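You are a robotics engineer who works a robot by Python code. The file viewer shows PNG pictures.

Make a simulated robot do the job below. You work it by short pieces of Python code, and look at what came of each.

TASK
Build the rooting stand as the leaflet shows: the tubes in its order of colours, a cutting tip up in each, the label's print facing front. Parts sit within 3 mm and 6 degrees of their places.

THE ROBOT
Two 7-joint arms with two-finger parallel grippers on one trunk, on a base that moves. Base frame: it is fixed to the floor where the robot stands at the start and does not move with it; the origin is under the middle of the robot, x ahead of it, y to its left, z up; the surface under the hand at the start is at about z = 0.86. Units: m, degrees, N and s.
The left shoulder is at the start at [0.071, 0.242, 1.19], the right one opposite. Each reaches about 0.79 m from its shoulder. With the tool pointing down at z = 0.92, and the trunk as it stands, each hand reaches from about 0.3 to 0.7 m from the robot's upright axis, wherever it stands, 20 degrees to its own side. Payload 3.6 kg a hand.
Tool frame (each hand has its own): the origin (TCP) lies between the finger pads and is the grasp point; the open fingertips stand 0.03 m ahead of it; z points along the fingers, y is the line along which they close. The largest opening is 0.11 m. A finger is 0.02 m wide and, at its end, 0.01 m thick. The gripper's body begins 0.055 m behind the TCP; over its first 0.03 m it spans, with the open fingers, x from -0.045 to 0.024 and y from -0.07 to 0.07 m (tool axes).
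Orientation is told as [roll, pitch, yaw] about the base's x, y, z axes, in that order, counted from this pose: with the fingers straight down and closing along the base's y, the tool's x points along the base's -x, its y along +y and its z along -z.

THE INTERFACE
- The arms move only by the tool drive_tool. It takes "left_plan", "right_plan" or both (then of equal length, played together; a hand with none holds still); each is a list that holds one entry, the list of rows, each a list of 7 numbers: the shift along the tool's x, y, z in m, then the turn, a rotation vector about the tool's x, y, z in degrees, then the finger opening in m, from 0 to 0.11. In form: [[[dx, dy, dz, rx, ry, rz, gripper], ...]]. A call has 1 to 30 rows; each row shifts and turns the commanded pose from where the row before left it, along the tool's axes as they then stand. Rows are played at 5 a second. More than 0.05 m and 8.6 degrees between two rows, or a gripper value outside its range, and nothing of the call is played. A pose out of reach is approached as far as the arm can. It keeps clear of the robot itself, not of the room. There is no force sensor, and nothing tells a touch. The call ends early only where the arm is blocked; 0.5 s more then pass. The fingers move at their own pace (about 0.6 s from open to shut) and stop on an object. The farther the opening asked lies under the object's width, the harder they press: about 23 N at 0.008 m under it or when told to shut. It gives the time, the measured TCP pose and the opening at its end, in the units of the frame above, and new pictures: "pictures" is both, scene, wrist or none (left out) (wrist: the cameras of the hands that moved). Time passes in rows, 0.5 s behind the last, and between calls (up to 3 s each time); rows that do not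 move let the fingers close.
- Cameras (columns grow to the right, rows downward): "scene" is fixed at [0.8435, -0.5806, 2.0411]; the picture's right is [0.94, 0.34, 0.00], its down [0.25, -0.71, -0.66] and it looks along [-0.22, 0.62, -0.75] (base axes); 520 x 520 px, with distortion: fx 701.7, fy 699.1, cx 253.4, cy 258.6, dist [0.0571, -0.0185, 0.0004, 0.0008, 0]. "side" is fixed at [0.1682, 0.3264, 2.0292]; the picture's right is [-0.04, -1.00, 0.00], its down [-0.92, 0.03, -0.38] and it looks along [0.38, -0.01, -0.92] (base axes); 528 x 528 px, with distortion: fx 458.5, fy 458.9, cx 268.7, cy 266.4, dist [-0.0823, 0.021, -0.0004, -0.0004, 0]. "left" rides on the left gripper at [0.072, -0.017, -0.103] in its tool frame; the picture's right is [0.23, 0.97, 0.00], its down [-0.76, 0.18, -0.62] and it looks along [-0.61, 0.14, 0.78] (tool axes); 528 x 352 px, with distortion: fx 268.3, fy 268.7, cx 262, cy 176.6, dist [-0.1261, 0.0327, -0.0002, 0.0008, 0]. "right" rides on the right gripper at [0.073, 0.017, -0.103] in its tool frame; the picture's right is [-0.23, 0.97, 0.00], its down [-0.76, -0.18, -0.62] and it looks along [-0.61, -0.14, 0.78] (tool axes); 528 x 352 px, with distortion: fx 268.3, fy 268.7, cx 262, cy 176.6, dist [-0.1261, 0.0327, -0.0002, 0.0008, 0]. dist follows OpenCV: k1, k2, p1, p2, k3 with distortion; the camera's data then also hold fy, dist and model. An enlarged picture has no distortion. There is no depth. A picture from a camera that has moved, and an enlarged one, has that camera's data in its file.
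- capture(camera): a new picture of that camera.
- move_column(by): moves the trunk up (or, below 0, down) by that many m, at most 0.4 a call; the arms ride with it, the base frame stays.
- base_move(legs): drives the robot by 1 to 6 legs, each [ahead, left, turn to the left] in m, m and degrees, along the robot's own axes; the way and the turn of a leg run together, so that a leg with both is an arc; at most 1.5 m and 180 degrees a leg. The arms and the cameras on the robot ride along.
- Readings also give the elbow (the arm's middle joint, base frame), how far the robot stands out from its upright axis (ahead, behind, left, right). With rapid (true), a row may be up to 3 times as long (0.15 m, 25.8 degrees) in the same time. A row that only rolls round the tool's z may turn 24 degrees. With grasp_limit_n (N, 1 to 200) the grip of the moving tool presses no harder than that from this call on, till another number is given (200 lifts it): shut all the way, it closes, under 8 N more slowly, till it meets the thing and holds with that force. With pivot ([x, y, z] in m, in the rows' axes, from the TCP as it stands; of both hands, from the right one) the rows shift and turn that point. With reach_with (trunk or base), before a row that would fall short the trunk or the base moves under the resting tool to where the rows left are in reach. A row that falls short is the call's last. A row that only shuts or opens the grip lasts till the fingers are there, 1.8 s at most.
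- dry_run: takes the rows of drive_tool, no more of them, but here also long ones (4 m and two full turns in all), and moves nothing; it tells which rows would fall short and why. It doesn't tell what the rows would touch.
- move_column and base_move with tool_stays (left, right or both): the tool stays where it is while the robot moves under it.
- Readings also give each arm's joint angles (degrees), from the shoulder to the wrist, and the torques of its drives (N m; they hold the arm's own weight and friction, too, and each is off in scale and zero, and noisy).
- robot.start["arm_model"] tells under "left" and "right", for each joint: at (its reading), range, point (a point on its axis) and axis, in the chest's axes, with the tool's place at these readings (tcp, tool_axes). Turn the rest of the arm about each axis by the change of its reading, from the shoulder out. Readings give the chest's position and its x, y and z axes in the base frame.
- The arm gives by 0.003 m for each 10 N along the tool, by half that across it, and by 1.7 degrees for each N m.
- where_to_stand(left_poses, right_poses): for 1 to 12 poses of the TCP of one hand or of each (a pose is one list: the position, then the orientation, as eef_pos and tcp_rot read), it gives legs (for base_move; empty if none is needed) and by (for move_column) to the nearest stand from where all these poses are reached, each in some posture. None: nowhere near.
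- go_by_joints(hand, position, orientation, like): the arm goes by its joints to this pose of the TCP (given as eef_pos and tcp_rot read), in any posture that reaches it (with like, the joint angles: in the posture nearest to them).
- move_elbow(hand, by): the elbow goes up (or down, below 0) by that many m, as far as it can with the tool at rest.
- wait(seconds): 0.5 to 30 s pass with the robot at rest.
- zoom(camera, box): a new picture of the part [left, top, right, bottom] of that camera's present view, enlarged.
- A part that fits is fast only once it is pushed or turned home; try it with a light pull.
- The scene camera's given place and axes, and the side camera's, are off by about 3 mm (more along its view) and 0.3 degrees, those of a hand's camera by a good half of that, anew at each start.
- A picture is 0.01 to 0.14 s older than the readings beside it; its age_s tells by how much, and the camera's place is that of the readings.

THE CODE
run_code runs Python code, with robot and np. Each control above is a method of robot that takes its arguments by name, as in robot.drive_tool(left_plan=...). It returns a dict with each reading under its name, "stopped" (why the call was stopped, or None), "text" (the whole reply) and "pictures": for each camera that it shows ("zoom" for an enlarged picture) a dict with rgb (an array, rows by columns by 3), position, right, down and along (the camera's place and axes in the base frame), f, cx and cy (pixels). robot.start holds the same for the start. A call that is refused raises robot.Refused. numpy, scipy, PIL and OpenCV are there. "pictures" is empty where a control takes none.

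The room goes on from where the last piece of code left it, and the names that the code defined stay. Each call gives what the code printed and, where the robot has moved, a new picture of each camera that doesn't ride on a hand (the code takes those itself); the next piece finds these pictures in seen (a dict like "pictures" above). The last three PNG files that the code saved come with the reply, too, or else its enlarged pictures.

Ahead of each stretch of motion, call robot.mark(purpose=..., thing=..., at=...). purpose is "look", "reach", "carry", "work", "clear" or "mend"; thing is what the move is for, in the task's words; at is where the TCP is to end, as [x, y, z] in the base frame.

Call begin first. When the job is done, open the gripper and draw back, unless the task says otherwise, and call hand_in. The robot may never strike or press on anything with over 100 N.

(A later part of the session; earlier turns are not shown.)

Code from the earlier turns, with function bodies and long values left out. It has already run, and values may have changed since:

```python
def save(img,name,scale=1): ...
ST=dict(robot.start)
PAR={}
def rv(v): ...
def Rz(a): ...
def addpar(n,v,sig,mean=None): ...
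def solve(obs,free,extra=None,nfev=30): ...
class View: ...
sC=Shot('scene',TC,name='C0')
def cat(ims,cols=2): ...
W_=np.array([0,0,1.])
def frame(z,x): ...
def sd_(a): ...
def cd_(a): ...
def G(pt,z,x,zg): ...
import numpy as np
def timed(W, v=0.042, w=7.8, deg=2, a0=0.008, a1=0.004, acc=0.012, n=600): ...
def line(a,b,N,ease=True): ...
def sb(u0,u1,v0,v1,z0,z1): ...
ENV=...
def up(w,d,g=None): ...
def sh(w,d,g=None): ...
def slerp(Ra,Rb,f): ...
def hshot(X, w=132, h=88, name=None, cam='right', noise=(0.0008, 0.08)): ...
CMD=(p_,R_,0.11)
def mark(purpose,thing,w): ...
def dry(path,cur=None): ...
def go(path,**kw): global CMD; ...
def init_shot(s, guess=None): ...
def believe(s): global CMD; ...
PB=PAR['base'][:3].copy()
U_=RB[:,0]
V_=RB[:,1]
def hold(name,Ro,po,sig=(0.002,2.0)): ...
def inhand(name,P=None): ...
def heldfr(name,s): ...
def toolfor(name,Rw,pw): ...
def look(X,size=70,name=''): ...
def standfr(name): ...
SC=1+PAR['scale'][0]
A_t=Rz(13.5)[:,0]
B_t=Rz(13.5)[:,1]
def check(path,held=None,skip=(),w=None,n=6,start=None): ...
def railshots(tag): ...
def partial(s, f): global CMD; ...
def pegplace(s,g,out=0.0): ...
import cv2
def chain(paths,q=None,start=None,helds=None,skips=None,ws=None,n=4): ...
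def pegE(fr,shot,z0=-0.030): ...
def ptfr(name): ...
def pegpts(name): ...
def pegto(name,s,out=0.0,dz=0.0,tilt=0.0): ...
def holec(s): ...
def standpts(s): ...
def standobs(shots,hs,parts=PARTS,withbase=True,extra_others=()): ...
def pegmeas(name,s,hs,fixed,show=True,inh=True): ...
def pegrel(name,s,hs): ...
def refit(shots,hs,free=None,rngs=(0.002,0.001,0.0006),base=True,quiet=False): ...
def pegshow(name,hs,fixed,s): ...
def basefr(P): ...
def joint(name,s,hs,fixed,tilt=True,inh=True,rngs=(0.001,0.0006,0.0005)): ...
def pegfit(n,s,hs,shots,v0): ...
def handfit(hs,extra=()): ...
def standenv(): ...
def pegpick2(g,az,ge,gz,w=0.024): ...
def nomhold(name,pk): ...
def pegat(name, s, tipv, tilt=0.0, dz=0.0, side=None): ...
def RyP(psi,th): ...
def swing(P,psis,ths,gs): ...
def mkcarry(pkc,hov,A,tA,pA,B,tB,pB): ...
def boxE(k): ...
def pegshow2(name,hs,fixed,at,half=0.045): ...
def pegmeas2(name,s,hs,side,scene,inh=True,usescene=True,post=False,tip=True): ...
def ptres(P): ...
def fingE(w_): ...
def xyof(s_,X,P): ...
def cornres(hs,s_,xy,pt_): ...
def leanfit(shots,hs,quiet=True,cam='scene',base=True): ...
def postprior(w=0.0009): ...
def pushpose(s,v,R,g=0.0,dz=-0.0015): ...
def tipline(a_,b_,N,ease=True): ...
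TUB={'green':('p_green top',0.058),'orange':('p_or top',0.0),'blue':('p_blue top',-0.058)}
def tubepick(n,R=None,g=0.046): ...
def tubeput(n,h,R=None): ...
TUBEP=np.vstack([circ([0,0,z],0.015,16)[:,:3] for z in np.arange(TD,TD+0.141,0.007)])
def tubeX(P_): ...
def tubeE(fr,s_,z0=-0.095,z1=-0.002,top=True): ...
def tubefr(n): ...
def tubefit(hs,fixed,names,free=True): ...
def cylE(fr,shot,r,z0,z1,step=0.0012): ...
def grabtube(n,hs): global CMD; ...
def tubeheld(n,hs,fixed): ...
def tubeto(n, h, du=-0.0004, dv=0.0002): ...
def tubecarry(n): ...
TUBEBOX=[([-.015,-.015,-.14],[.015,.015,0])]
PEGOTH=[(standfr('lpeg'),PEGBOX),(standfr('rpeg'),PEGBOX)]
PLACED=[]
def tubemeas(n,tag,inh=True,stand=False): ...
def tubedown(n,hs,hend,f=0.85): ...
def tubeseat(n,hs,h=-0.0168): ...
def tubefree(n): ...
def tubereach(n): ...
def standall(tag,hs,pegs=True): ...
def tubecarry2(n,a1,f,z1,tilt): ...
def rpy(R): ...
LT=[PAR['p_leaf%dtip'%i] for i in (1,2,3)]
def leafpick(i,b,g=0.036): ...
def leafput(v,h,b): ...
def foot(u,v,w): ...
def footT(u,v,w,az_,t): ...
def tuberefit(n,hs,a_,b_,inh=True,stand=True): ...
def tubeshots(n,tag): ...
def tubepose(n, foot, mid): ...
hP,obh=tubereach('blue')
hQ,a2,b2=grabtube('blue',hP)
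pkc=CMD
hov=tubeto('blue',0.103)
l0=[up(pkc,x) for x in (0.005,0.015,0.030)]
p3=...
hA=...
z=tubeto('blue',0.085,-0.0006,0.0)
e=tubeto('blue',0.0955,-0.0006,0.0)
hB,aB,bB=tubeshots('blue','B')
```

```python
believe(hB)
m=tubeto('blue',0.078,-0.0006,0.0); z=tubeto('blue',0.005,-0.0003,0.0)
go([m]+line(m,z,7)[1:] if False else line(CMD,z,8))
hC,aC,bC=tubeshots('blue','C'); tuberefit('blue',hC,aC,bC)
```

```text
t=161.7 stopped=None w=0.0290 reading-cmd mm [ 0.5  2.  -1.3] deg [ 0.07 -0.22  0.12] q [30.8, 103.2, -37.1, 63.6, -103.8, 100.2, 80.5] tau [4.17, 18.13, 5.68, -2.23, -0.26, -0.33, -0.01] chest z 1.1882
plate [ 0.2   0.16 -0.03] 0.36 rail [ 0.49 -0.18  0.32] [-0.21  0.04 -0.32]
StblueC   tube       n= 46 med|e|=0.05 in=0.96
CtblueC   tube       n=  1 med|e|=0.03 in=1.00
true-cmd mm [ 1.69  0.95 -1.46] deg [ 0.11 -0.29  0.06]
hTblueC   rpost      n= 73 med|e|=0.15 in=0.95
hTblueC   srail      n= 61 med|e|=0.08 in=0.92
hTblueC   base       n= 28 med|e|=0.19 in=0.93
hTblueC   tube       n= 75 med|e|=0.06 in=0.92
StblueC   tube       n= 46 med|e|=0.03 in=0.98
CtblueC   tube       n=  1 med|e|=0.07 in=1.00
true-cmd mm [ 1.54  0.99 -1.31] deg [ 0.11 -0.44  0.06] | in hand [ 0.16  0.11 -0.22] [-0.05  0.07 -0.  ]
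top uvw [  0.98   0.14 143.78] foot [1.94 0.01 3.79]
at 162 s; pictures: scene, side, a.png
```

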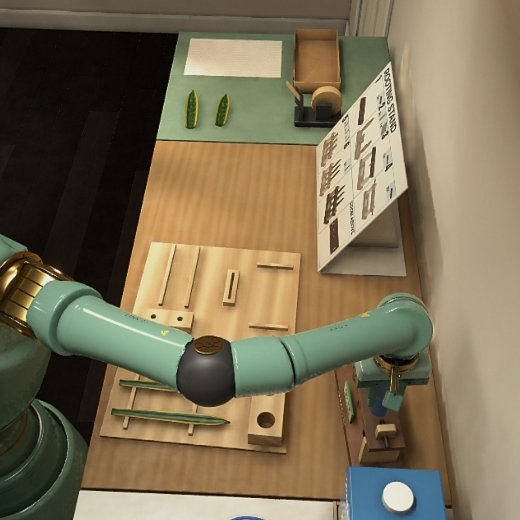

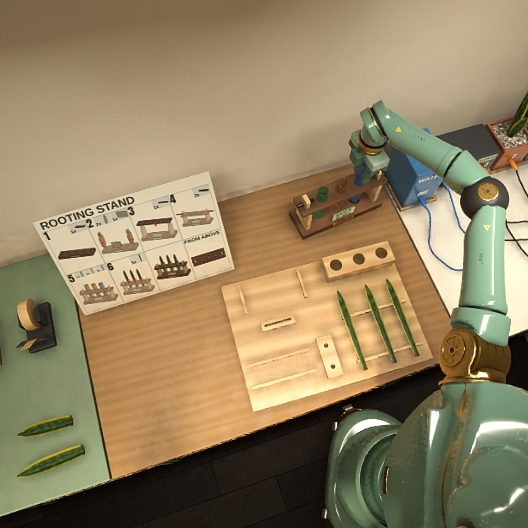

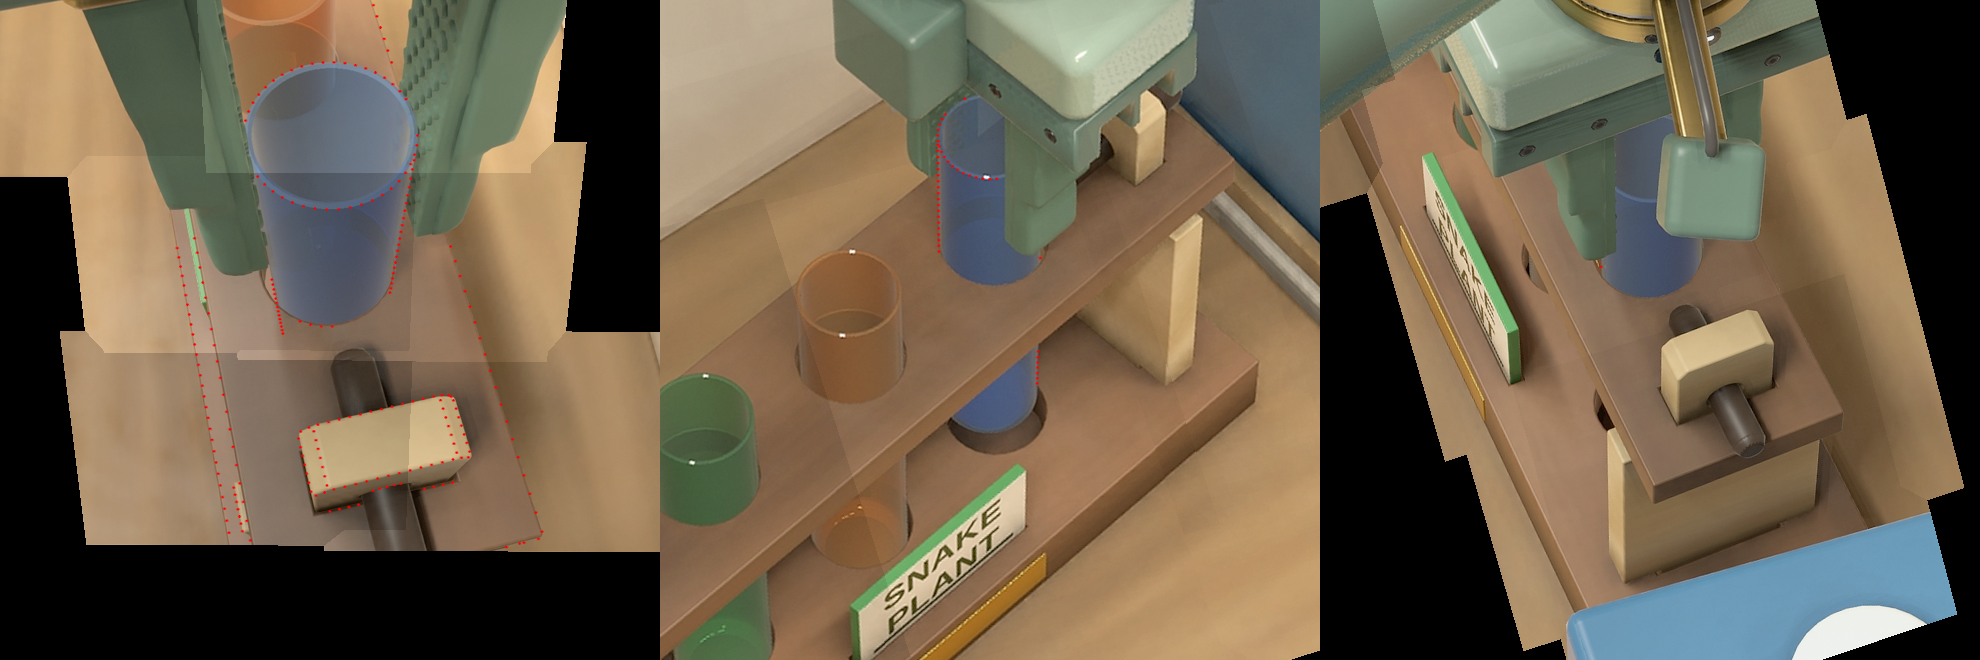

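```python
believe(hC)
e=tubepose('blue',(0.0001,0.0,0.0025),(0.0001,0.0)); z=tubepose('blue',(0.0001,0.0,-0.0035),(0.0001,0.0))
go([line(CMD,e,2,False)[0],e,line(e,z,2,False)[0],z])
hD,aD,bD=tubeshots('blue','D'); tuberefit('blue',hD,aD,bD)
```

```text
t=163.0 stopped=None w=0.0290 reading-cmd mm [-0.1 -1.   2.5] deg [0.04 0.15 0.02] q [31.1, 103.1, -38.2, 63.6, -103.1, 99.6, 80.6] tau [3.88, 17.05, 5.78, -1.91, -0.22, -0.09, -0.1] chest z 1.1882
plate [-0.03  0.09 -0.02] 0.03 rail [-0.01 -0.48  0.41] [-0.04  0.05 -0.5 ]
StblueD   tube       n= 47 med|e|=0.04 in=0.98
true-cmd mm [-0.04 -1.83  2.14] deg [-0.03  0.13  0.02]
hTblueD   rpost      n= 73 med|e|=0.09 in=0.97
hTblueD   srail      n= 63 med|e|=0.13 in=0.86
hTblueD   base       n= 28 med|e|=0.17 in=1.00
hTblueD   tube       n= 70 med|e|=0.07 in=0.87
StblueD   tube       n= 49 med|e|=0.04 in=0.98
true-cmd mm [-0.05 -1.63  1.95] deg [-0.02  0.02  0.14] | in hand [ 0.33  0.2  -0.44] [-0.14  0.03 -0.  ]
top uvw [ -0.66  -1.75 138.7 ] foot [-0.94 -1.68 -1.3 ]
at 163 s; pictures: scene, side, a.png
```

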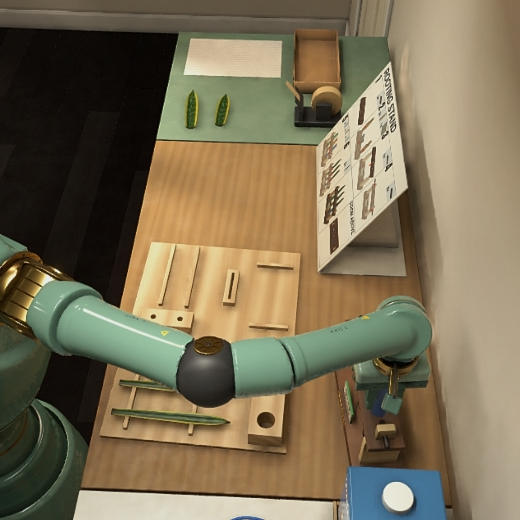

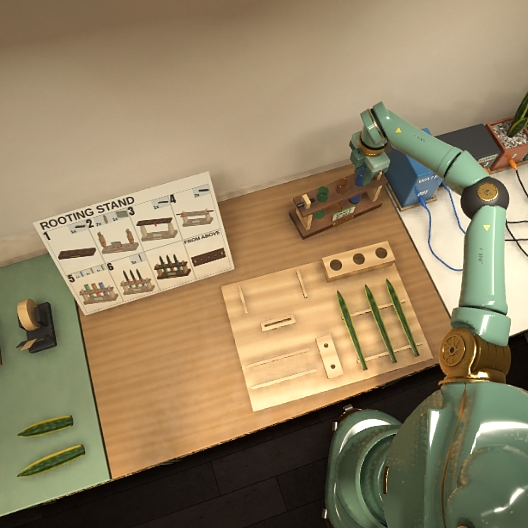

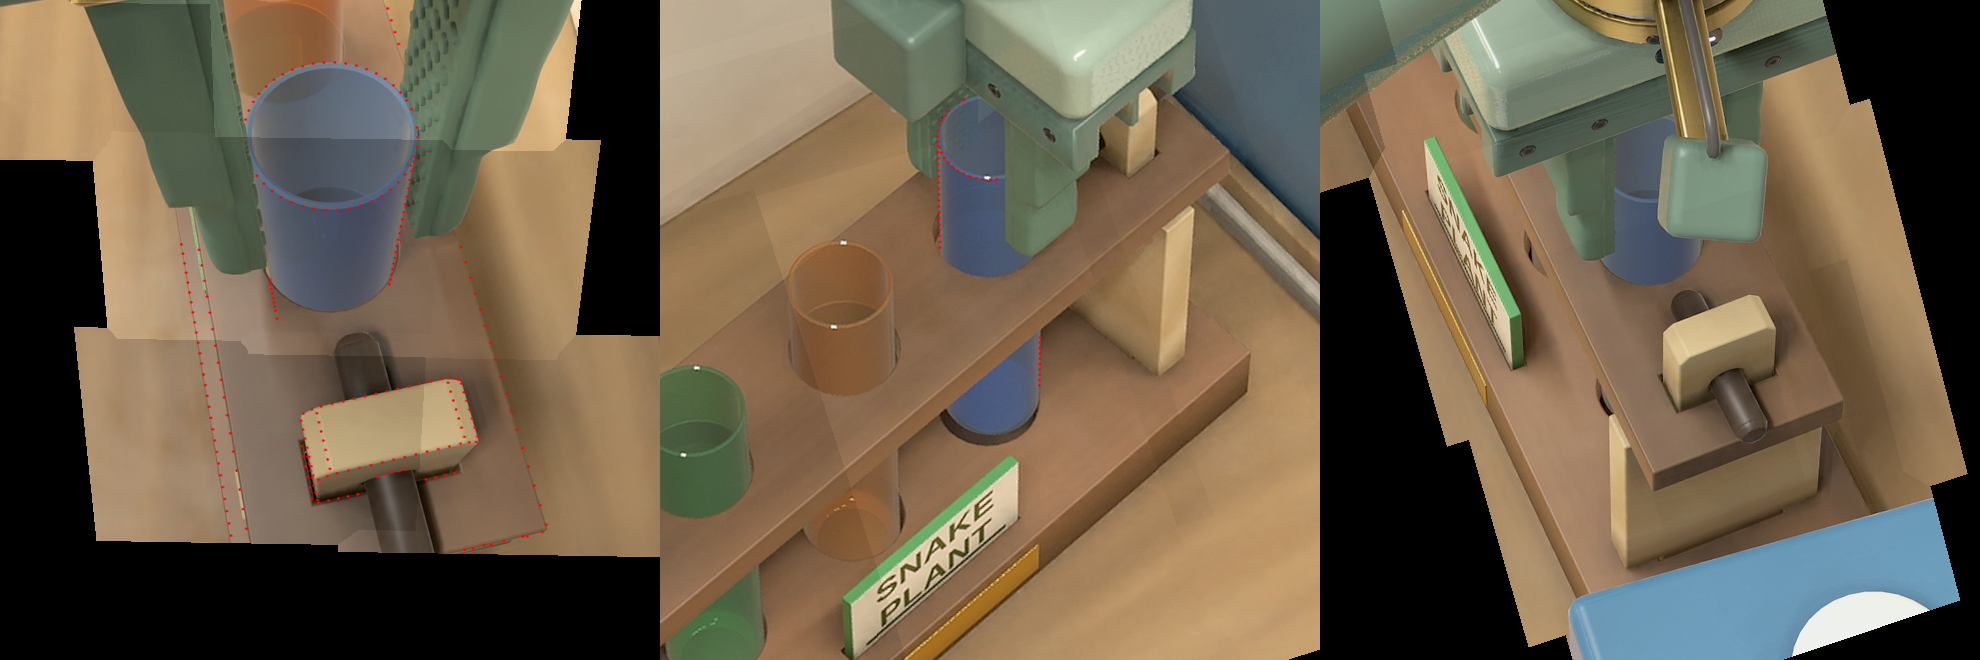

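```python
d=0.0006*U_+0.0011*V_
believe(hD)
go([sh(CMD,d+0.0003*W_),sh(CMD,d-0.002*W_),sh(CMD,d-0.0045*W_)])
hE,aE,bE=tubeshots('blue','E'); tuberefit('blue',hE,aE,bE)
```

```text
t=163.8 stopped=None w=0.0290 reading-cmd mm [-1.3  1.9 -1. ] deg [-0.03  0.09 -0.13] q [31.3, 102.8, -38.9, 64.1, -102.9, 98.7, 81.5] tau [5.0, 17.23, 5.41, -1.24, -0.1, -0.23, 0.03] chest z 1.1882
plate [ 0.01  0.08 -0.01] 0.0 rail [-0.02 -0.48  0.42] [-0.11  0.04 -0.52]
StblueE   tube       n= 46 med|e|=0.03 in=0.98
true-cmd mm [-0.28  0.17 -1.17] deg [-0.04  0.05 -0.13]
hTblueE   rpost      n= 73 med|e|=0.14 in=0.89
hTblueE   srail      n= 67 med|e|=0.12 in=0.91
hTblueE   base       n= 28 med|e|=0.20 in=0.93
hTblueE   tube       n= 61 med|e|=0.08 in=0.98
StblueE   tube       n= 45 med|e|=0.07 in=0.98
true-cmd mm [-1.24  0.39 -0.49] deg [-0.05  0.03 -0.07] | in hand [ 0.35  0.08 -0.62] [-0.24 -0.2  -0.  ]
top uvw [ -0.9    0.03 133.89] foot [-1.56  0.57 -6.1 ]
at 164 s; pictures: scene, side, a.png
```

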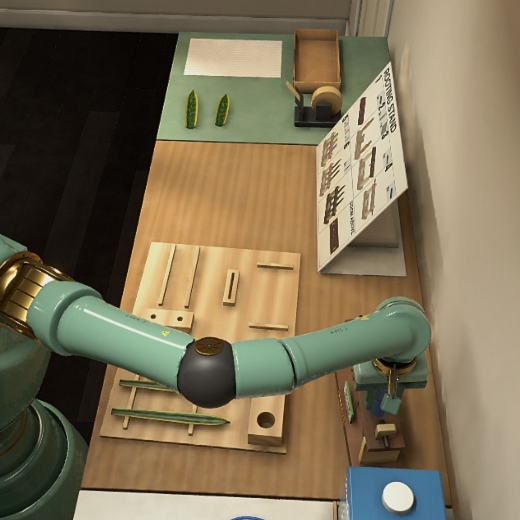

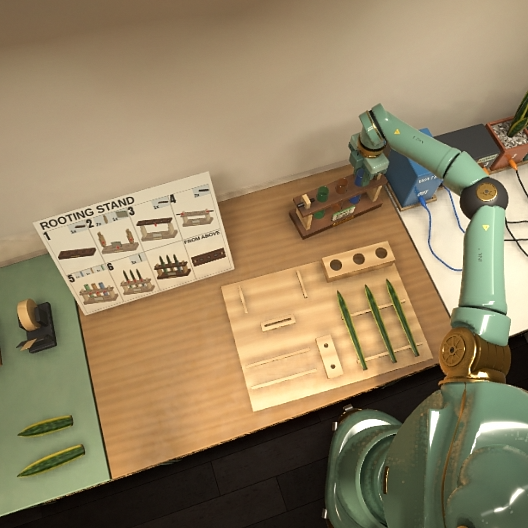

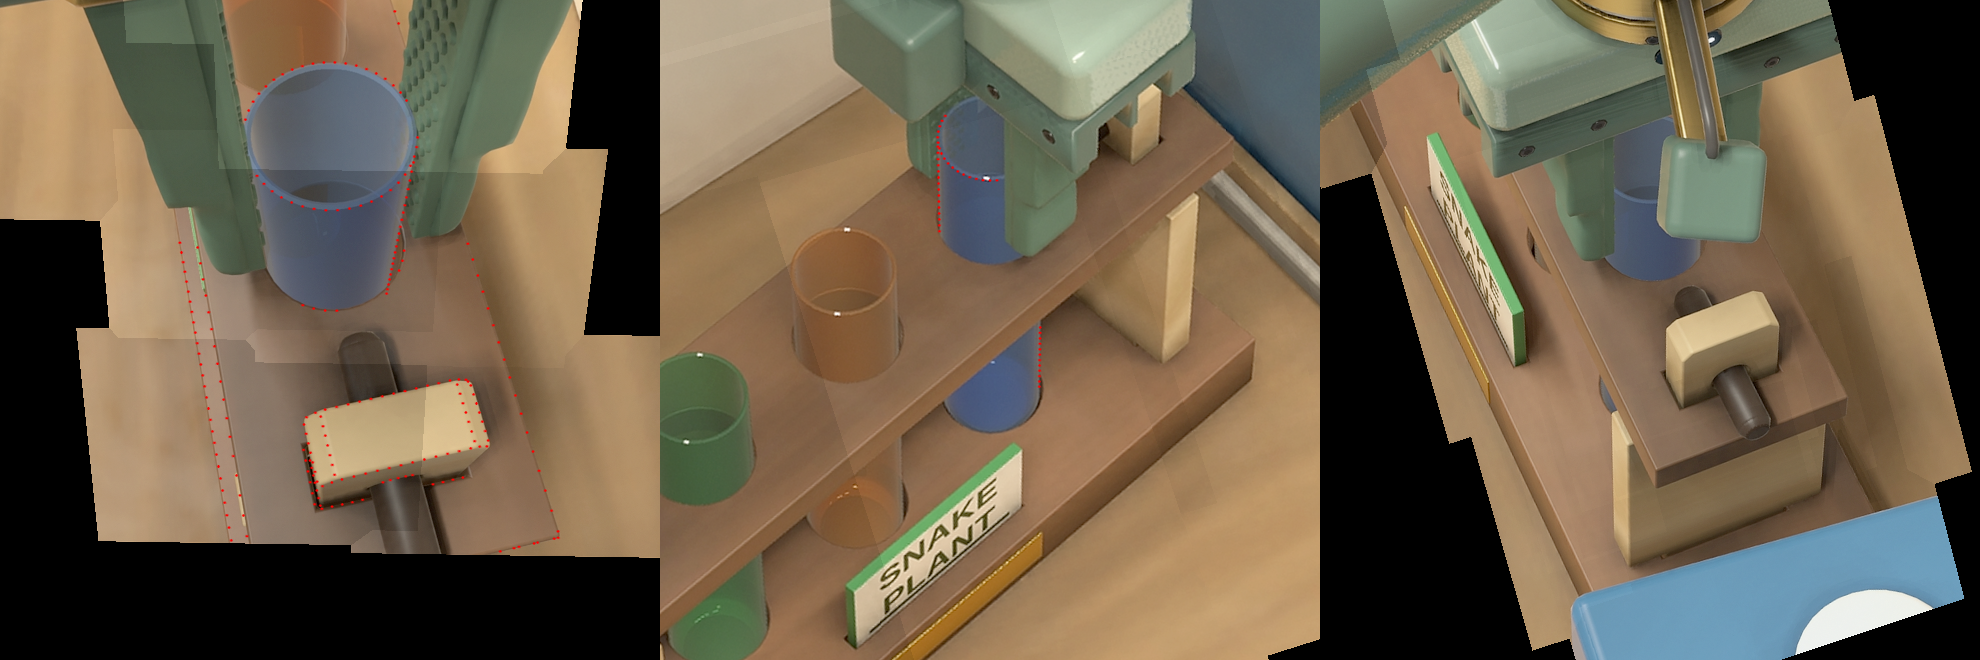

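```python
partial(hE,0.6)
z=sh(CMD,0.0005*U_-0.0002*V_-0.0103*W_)
mark('carry','blue tube',z)
go(line(CMD,z,3))
hF,aF,bF=tubeshots('blue','F')
ex=[(heldfr('ht_blue',hF),TUBEBOX)]+PEGOTH+[(standfr('s'+m),TUBEBOX) for m in PLACED]
ob=standobs([aF,bF],hF,extra_others=ex)
for r_ in (0.002,0.001,0.0006):
    for o in ob: o.search(r_,thr=1.5)
    solve(ob,['rpost','srail','lpost'])
print(PAR['rpost'][:3]*1e3,np.degrees(PAR['rpost'][3:]))
tuberefit('blue',hF,aF,bF)
```

```text
t=164.8 stopped=None w=0.0290 reading-cmd mm [-0.6  2.2  1. ] deg [-0.09  0.03 -0.08] q [31.5, 102.1, -39.9, 63.8, -102.4, 97.4, 81.9] tau [4.27, 15.82, 4.59, -1.66, -0.07, -0.3, -0.02] chest z 1.1882
[-0.5812  0.1676  0.8966] [0.09   0.017  0.0702]
plate [-0.06 -0.06 -0.02] -0.01 rail [ 0.05 -0.52  0.45] [-0.13 -0.03 -0.53]
StblueF   tube       n= 43 med|e|=0.05 in=0.95
CtblueF   tube       n=  2 med|e|=0.09 in=1.00
true-cmd mm [-1.13  0.59  2.02] deg [-0.02  0.08 -0.07]
hTblueF   rpost      n= 73 med|e|=0.11 in=0.93
hTblueF   srail      n= 63 med|e|=0.09 in=0.98
hTblueF   base       n= 27 med|e|=0.17 in=1.00
hTblueF   tube       n= 58 med|e|=0.04 in=0.93
StblueF   tube       n= 43 med|e|=0.05 in=0.98
CtblueF   tube       n=  1 med|e|=0.04 in=1.00
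true-cmd mm [-0.28  0.08  1.48] deg [-0.07 -0.07  0.02] | in hand [ 0.1   0.07 -0.17] [-0.12 -0.05 -0.  ]
top uvw [ -0.19   0.02 124.85] foot [ -0.41  -0.   -15.15]
at 165 s; pictures: scene, side, a.png
```

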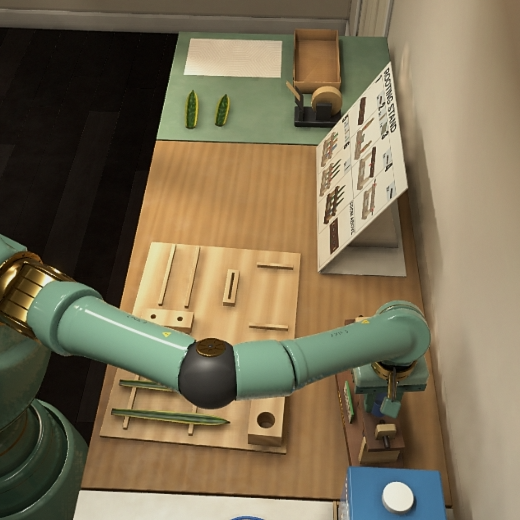

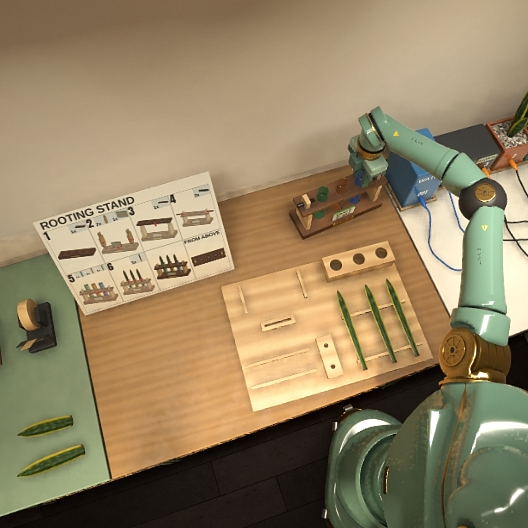

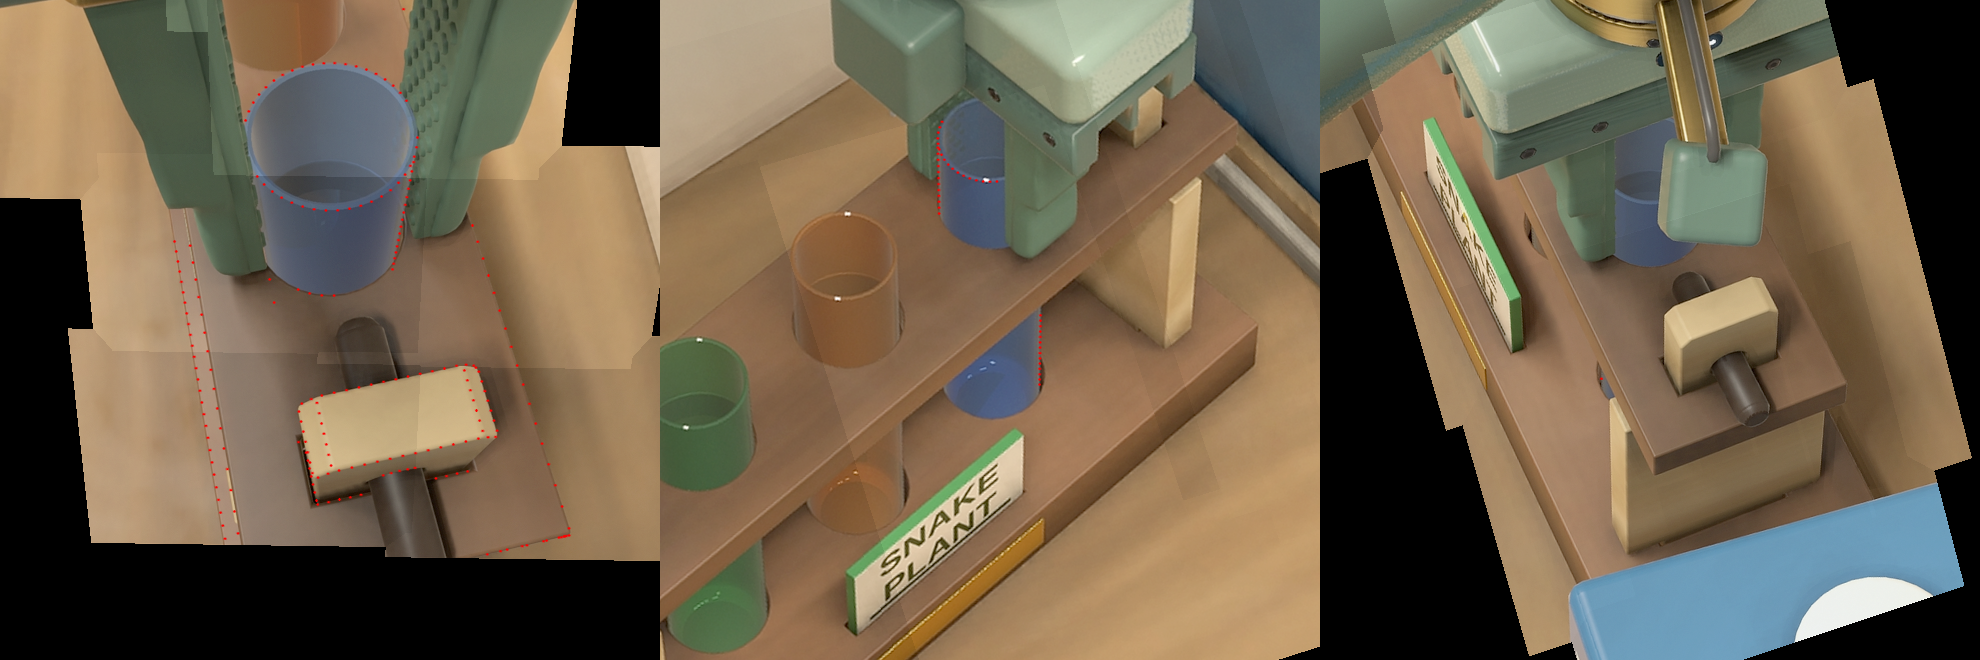

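```python
LX=[LT[i]-s*A_t for i in range(3) for s in (0,0.05,0.1,0.15,0.2,0.22)]
aL,bL=look(LX,size=60,name='lv')
def ortho(s_,c,ax,ay,hx,hy,ppm=7000):
    xs=np.arange(-hx,hx,1/ppm); ys=np.arange(hy,-hy,-1/ppm); X=c+xs[None,:,None]*ax+ys[:,None,None]*ay
    o=s_.xy(X.reshape(-1,3)); o=o[0] if isinstance(o,tuple) else o
    im=s_.sample(o); im=im[0] if isinstance(im,tuple) else im
    return np.nan_to_num(np.asarray(im)).reshape(len(ys),len(xs),-1)
ims=[]
for i in range(3):
    for s_ in (aL,sC):
        im=ortho(s_,LT[i]-0.11*A_t,A_t,B_t,0.125,0.018); ims.append(np.clip(255*(im/255.)**0.7,0,255).astype(np.uint8))
print(ims[0].shape)
save(np.vstack(ims),'a.png')
```

```text
Traceback (most recent call last):
  File "code171", line 12, in <module>
    im=ortho(s_,LT[i]-0.11*A_t,A_t,B_t,0.125,0.018); ims.append(np.clip(255*(im/255.)**0.7,0,255).astype(np.uint8))
  File "code171", line 7, in ortho
    im=s_.sample(o); im=im[0] if isinstance(im,tuple) else im
ValueError: operands could not be broadcast together with shapes (441000,) (441000,2)
at 165 s; pictures: 2077_zoom.png, 2078_zoom.png, 2079_zoom.png
```

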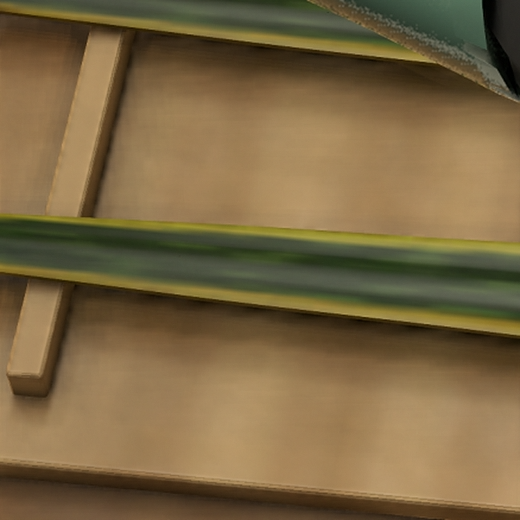

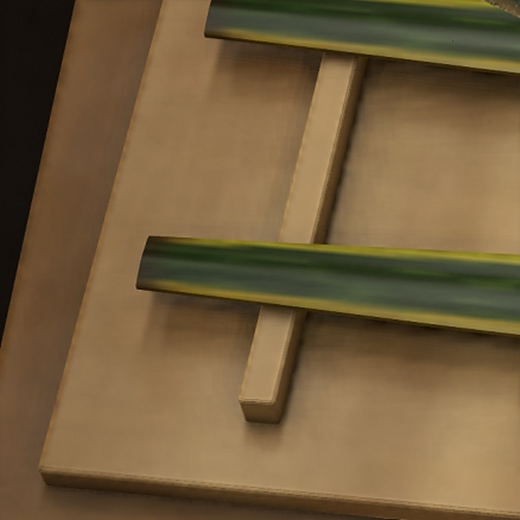

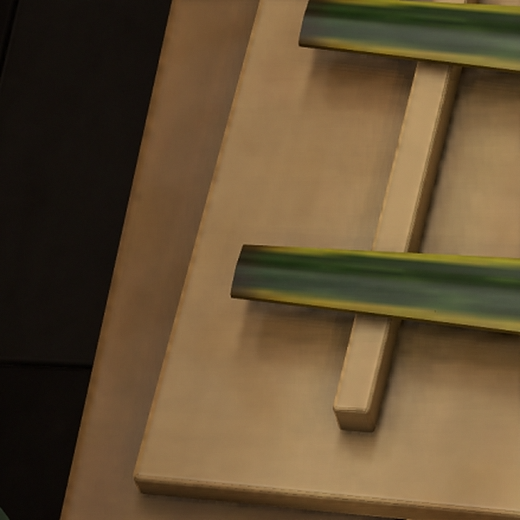

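```python
def ortho(s_,c,ax,ay,hx,hy,ppm=7000):
    xs=np.arange(-hx,hx,1/ppm); ys=np.arange(hy,-hy,-1/ppm); X=c+xs[None,:,None]*ax+ys[:,None,None]*ay
    o=s_.xy(X.reshape(-1,3)); o=o[0] if isinstance(o,tuple) else o
    im=s_.sample(o.reshape(len(ys),len(xs),2)); im=im[0] if isinstance(im,tuple) else im
    return np.nan_to_num(np.asarray(im))
ims=[]
for i in range(3):
    for s_ in (aL,sC):
        im=ortho(s_,LT[i]-0.11*A_t,A_t,B_t,0.125,0.018); im=np.clip(255*(im/255.)**0.7,0,255).astype(np.uint8).copy()
        for s in (0,0.05,0.1,0.15,0.2,0.22): cv2.circle(im,(int((0.125+0.11-s)*7000),126),2,(255,0,0),-1)
        ims.append(im)
print(ims[0].shape)
save(np.vstack(ims),'a.png')
```

```text
code172:10: RuntimeWarning: invalid value encountered in power
  im=ortho(s_,LT[i]-0.11*A_t,A_t,B_t,0.125,0.018); im=np.clip(255*(im/255.)**0.7,0,255).astype(np.uint8).copy()
code172:10: RuntimeWarning: invalid value encountered in cast
  im=ortho(s_,LT[i]-0.11*A_t,A_t,B_t,0.125,0.018); im=np.clip(255*(im/255.)**0.7,0,255).astype(np.uint8).copy()
(252, 1750, 3)
at 165 s; pictures: a.png
```

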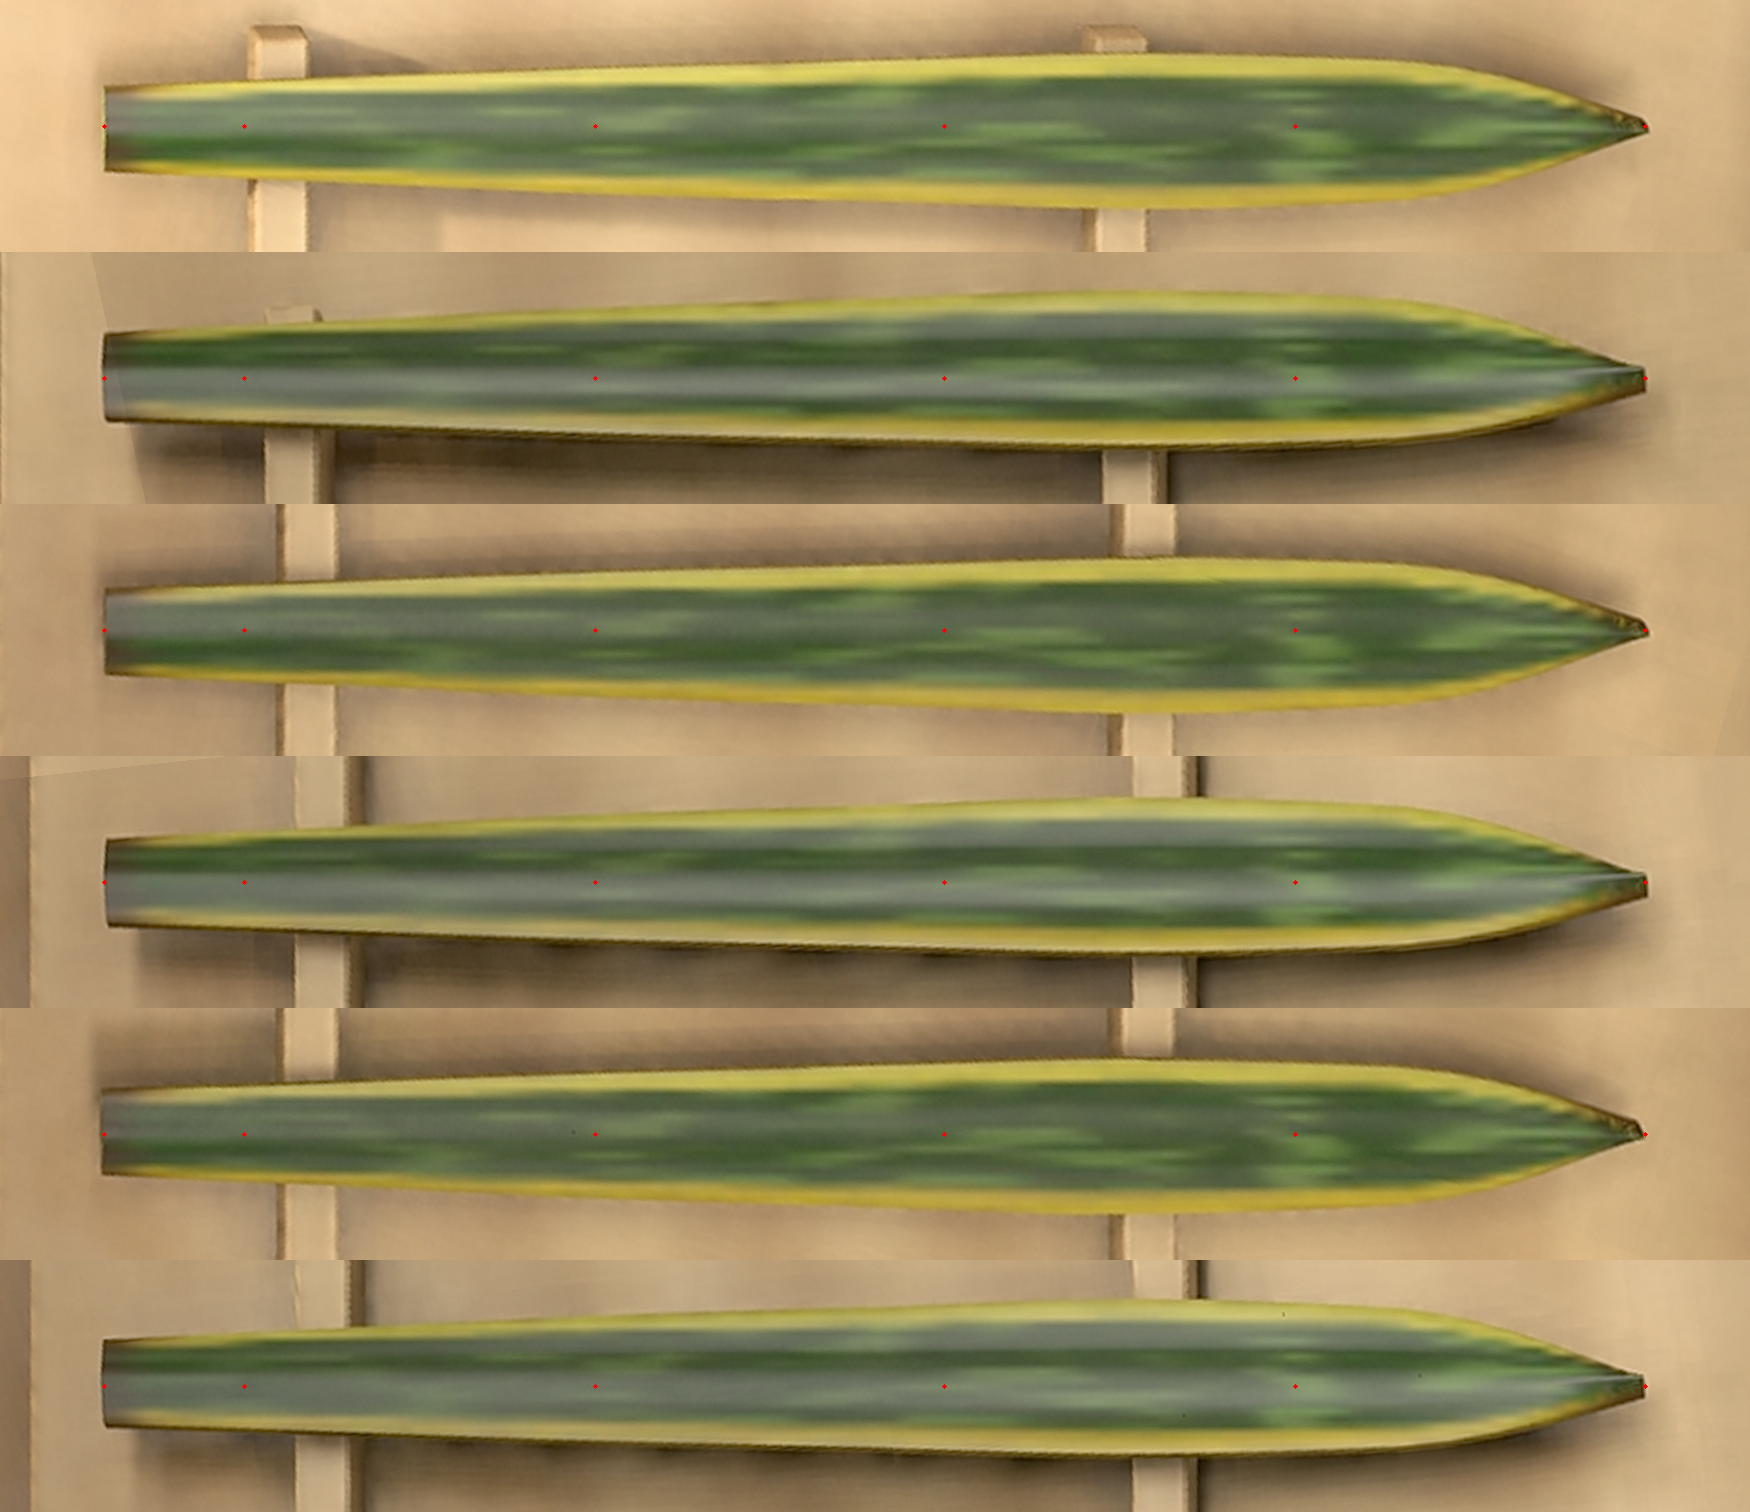

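```python
BETA=39; LG=0.056; LGZ=0.026; LZ=0.8818
LW=np.array([[0,1.0],[10,4.6],[20,7.6],[30,9.5],[40,10.2],[50,10.65],[70,11.0],[100,10.25],[150,8.5],[200,6.7],[220,6.0]])*1e-3
def leafw(s): return np.interp(s,LW[:,0],LW[:,1])
# leaf frame: origin at the tip, z toward the tip, y across the blade, x the face that lies up on the tray
def leafR(): return frame(A_t,W_)
def leafpick(i,g=0.036):
    P_=LT[i]-LG*A_t; P_=np.array([P_[0],P_[1],LZ]); return G(P_,-cd_(BETA)*W_-sd_(BETA)*A_t,A_t,LGZ)+(g,)
LEAFP=np.array([[x,s_*leafw(s),-s] for s in np.arange(0,0.2201,0.01) for s_ in (-1,0,1) for x in (-0.003,0.002)])
def nomleaf(i):
    pk=leafpick(i); T=np.array([LT[i][0],LT[i][1],LZ]); hold('hl%d'%i,pk[1].T@leafR(),pk[1].T@(T-pk[0]),sig=(0.002,3))
def leafheld(i): Ro,po=inhand('hl%d'%i); return LEAFP@Ro.T+po
def leafat(i,F,phi,psi):
    # foot at F, raised by phi from lying, heading psi
    h=Rz(psi)[:,0]; z=cd_(phi)*h+sd_(phi)*W_; x=-sd_(phi)*h+cd_(phi)*W_
    return toolfor('hl%d'%i,frame(z,x),np.array(F)+0.22*z)+(0.0,)
LV=(0.058,0,-0.058)
def leafin(i,h,du=0,dv=0): return leafat(i,PB+(LV[i]*SC+dv)*V_+du*U_+h*W_,90,PAR['base'][3])
def leafcarry(i,pkc,hh=0.140):
    Ro,po=inhand('hl%d'%i); F0=pkc[0]+pkc[1]@(po-0.22*Ro[:,2]); F1=PB+LV[i]*V_+hh*W_; ps=PAR['base'][3]
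    Fm=lambda f,z:np.r_[(F0+(F1-F0)*f)[:2],z]
    W=[pkc,up(pkc,0.025),leafat(i,Fm(0.12,0.935),18,15),leafat(i,Fm(0.42,0.975),48,18),leafat(i,Fm(0.78,1.03),76,21),leafat(i,Fm(0.97,1.045),89,ps),leafin(i,hh)]
    return timed(W,a0=0.006)
ENV['sblue']=sb(-0.0155,0.0155,-0.0735,-0.0425,0,0.125)
for i in range(3): nomleaf(i)
op=(CMD[0],CMD[1],0.046); q=None; cur=op; allp=[]
for i in range(3):
    pk=leafpick(i); pre=sh(pk,0.035*W_+0.012*A_t); pkc=(pk[0],pk[1],0.0)
    if i==0: W=[op,up(op,0.035),sh(op,0.07*W_-0.01*U_),(0.4*op[0]+0.6*pk[0]+0.10*W_,slerp(op[1],pk[1],0.6),0.04),sh(pk,0.085*W_+0.025*A_t),pre]
    else:
        o=(cur[0],cur[1],0.036); W=[o,sh(o,-0.04*o[1][:,2]),(0.55*o[0]+0.45*pk[0]+0.08*W_,slerp(o[1],pk[1],0.42),0.036),sh(pk,0.085*W_+0.025*A_t),pre]
    p1=timed(W); p2=line(pre,pk,4); p3=leafcarry(i,pkc); p4=line(p3[-1],leafin(i,-0.010),10)
    tn='s'+list(TUB)[i]; ln='leaf%d'%(i+1)
    print(i); q=chain([p1,p2,p3,p4],q=q,start=cur,helds=[None,None,leafheld(i),None],skips=[(),(ln,),(ln,('held','lstickA'),('held','lstickB'),('held','tray'),('held','table'),('finger','tray'),('finger','table')),(ln,)],ws=[None,None,0.022,0.022]); cur=p4[-1]
    allp+=p1+p2+p3+p4
    if i==0: print(dry(allp)[:250])
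```

```text
0
  [0] rows 19 finger/sblue 7@1, finger/srail 13@0, finger/rpeg 23@0, finger/leaf1 25@18 | m 35 J2 err 0.0000 dq 5 [ 44  95 -57 104 -83  97  36] m=39
  [1] rows 4 finger/tray 4@3, finger/lstickB 9@3, finger/table 10@3, cam/tubeblock 14@3 | m 39 J4 err 0.0000 dq 2 [ 41  92 -60 104 -82  90  38] m=39
  [2] rows 18 held/sgreen 15@17, finger/lstickB 15@0, cam/tubeblock 22@0, held/tubeblock 24@2 | m 27 J5 err 0.0000 dq 6 [  50  117  -34  111 -137   82   44] m=26
  [3] rows 10 finger/sgreen 19@9, finger/sorange 29@9, finger/lpostt 32@9, finger/lpeg 41@9 | m 10 J5 err 0.0000 dq 4 [  42  114  -54  117 -154   64   76] m=10
every row is in reach
1
  [0] rows 18 finger/sgreen 24@0, finger/leaf2 25@17, finger/sorange 28@0, finger/lpostt 32@0 | m 11 J5 err 0.0000 dq 9 [ 49 107 -73 110 -77  91  26] m=34
  [1] rows 4 finger/tray 4@3, finger/lstickB 6@3, finger/table 10@3, cam/tubeblock 14@3 | m 34 J4 err 0.0000 dq 2 [ 47 104 -77 110 -76  84  29] m=34
  [2] rows 18 finger/lstickB 12@0, held/sorange 15@17, cam/tubeblock 22@0, held/tubeblock 28@2 | m 24 J2 err 0.0000 dq 5 [  67  120  -48  110 -135   79   36] m=26
  [3] rows 10 finger/sorange 19@9, finger/sgreen 28@9, finger/sblue 29@9, finger/srail 51@9 | m 12 J5 err 0.0000 dq 4 [  64  119  -73  116 -152   59   67] m=12
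2
  [0] rows 18 finger/sorange 24@0, finger/leaf3 25@17, finger/sgreen 28@0, finger/sblue 28@0 | m 13 J5 err 0.0000 dq 9 [ 60 115 -87 111 -80  94  17] m=32
  [1] rows 4 finger/tray 4@3, finger/lstickB 6@3, finger/table 10@3, cam/tubeblock 14@3 | m 33 J2 err 0.0000 dq 3 [ 58 112 -92 111 -78  85  20] m=33
  [2] rows 18 finger/lstickB 12@0, held/sblue 15@17, cam/tubeblock 22@0, finger/leaf2 28@0 | m 17 J2 err 0.0000 dq 6 [  81  124  -57  108 -133   79   25] m=23
  [3] rows 10 finger/sblue 19@9, finger/sorange 28@9, finger/rpostt 32@9, finger/rpeg 41@9 | m 17 J5 err 0.0000 dq 4 [  81  124  -85  114 -147   55   54] m=16
at 165 s; pictures: scene, side
```

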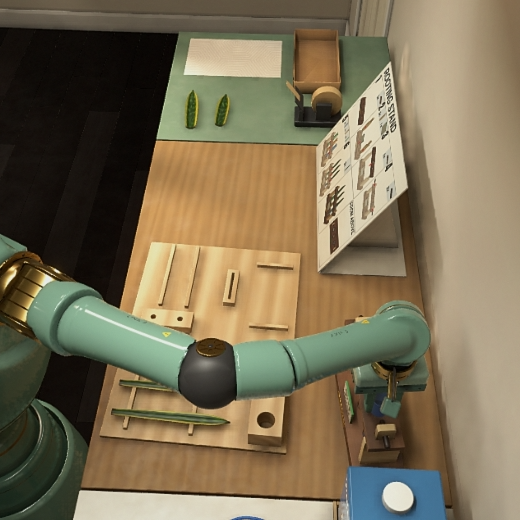

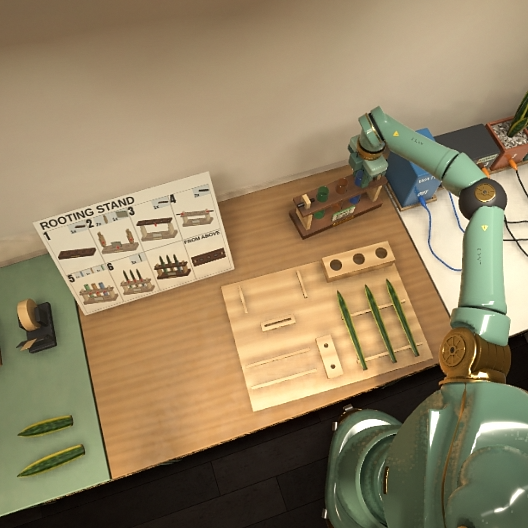

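```python
op=tubefree('blue')
pk=leafpick(0); pre=sh(pk,0.032*W_+0.010*A_t)
p1=timed([op,up(op,0.035),sh(op,0.07*W_-0.01*U_),(0.4*op[0]+0.6*pk[0]+0.10*W_,slerp(op[1],pk[1],0.6),0.04),sh(pk,0.085*W_+0.025*A_t),pre])
mark('reach','cutting',pre)
go(p1); print(ST['right_elbow'])
def leafE(smin=0.012,smax=0.216,step=0.003):
    E=[]
    for s in np.arange(smin,smax,step):
        dw=(leafw(s+0.001)-leafw(s-0.001))/0.002
        for k in (1,-1): t=np.array([0,k*dw,-1.0]); E.append(np.r_[0,k*leafw(s),-s,t/np.linalg.norm(t)])
    return np.array(E)
for i in range(3): addpar('lf%d'%i,np.zeros(6),[0.0015,0.0015,0.0015,0.004,0.004,0.01])
def trayleaf(i):
    def f(P): d=P['lf%d'%i]; return rv(d[3:])@leafR(),np.array([LT[i][0],LT[i][1],LZ])+d[:3]
    return f
def leafshots(i,tag):
    X=np.vstack([LT[k]-s*A_t+b*B_t for k in range(i,min(i+2,3)) for s in np.arange(0,0.221,0.02) for b in (-0.014,0.014)])
    h=hshot(X,name='hL%d%s'%(i,tag)); init_shot(h)
    a_,b_=look([LT[i]-s*A_t for s in (0,0.05,0.1,0.15,0.21)],size=60,name='l%d%s'%(i,tag)); return h,a_,b_
hP,a2,b2=leafshots(0,'P')
vs=[View(s_,LT[0]-0.06*A_t,0.075,660).gam() for s_ in (hP,a2,b2)]
for v in vs: v.model(trayleaf(0),leafE(),(255,0,0),0.8)
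save(cat([v.img for v in vs],3),'a.png')
```

```text
t=165.4 stopped=None w=0.0460 reading-cmd mm [-0.1  1.1  0.7] deg [-0.13  0.12 -0.08] q [31.6, 102.1, -40.0, 63.7, -102.4, 97.3, 81.9] tau [3.76, 16.74, 5.56, -2.07, -0.22, -0.14, 0.04] chest z 1.1882
t=169.5 stopped=None w=0.0368 reading-cmd mm [ 1.1  2.9 -1.7] deg [ 0.02 -0.1  -0.2 ] q [40.8, 94.3, -55.0, 104.4, -82.9, 96.0, 36.7] tau [5.52, 11.82, 6.23, 0.54, 0.41, 0.13, 0.04] chest z 1.1885
[0.6345, -0.1144, 1.1947]
at 170 s; pictures: scene, side, a.png
```

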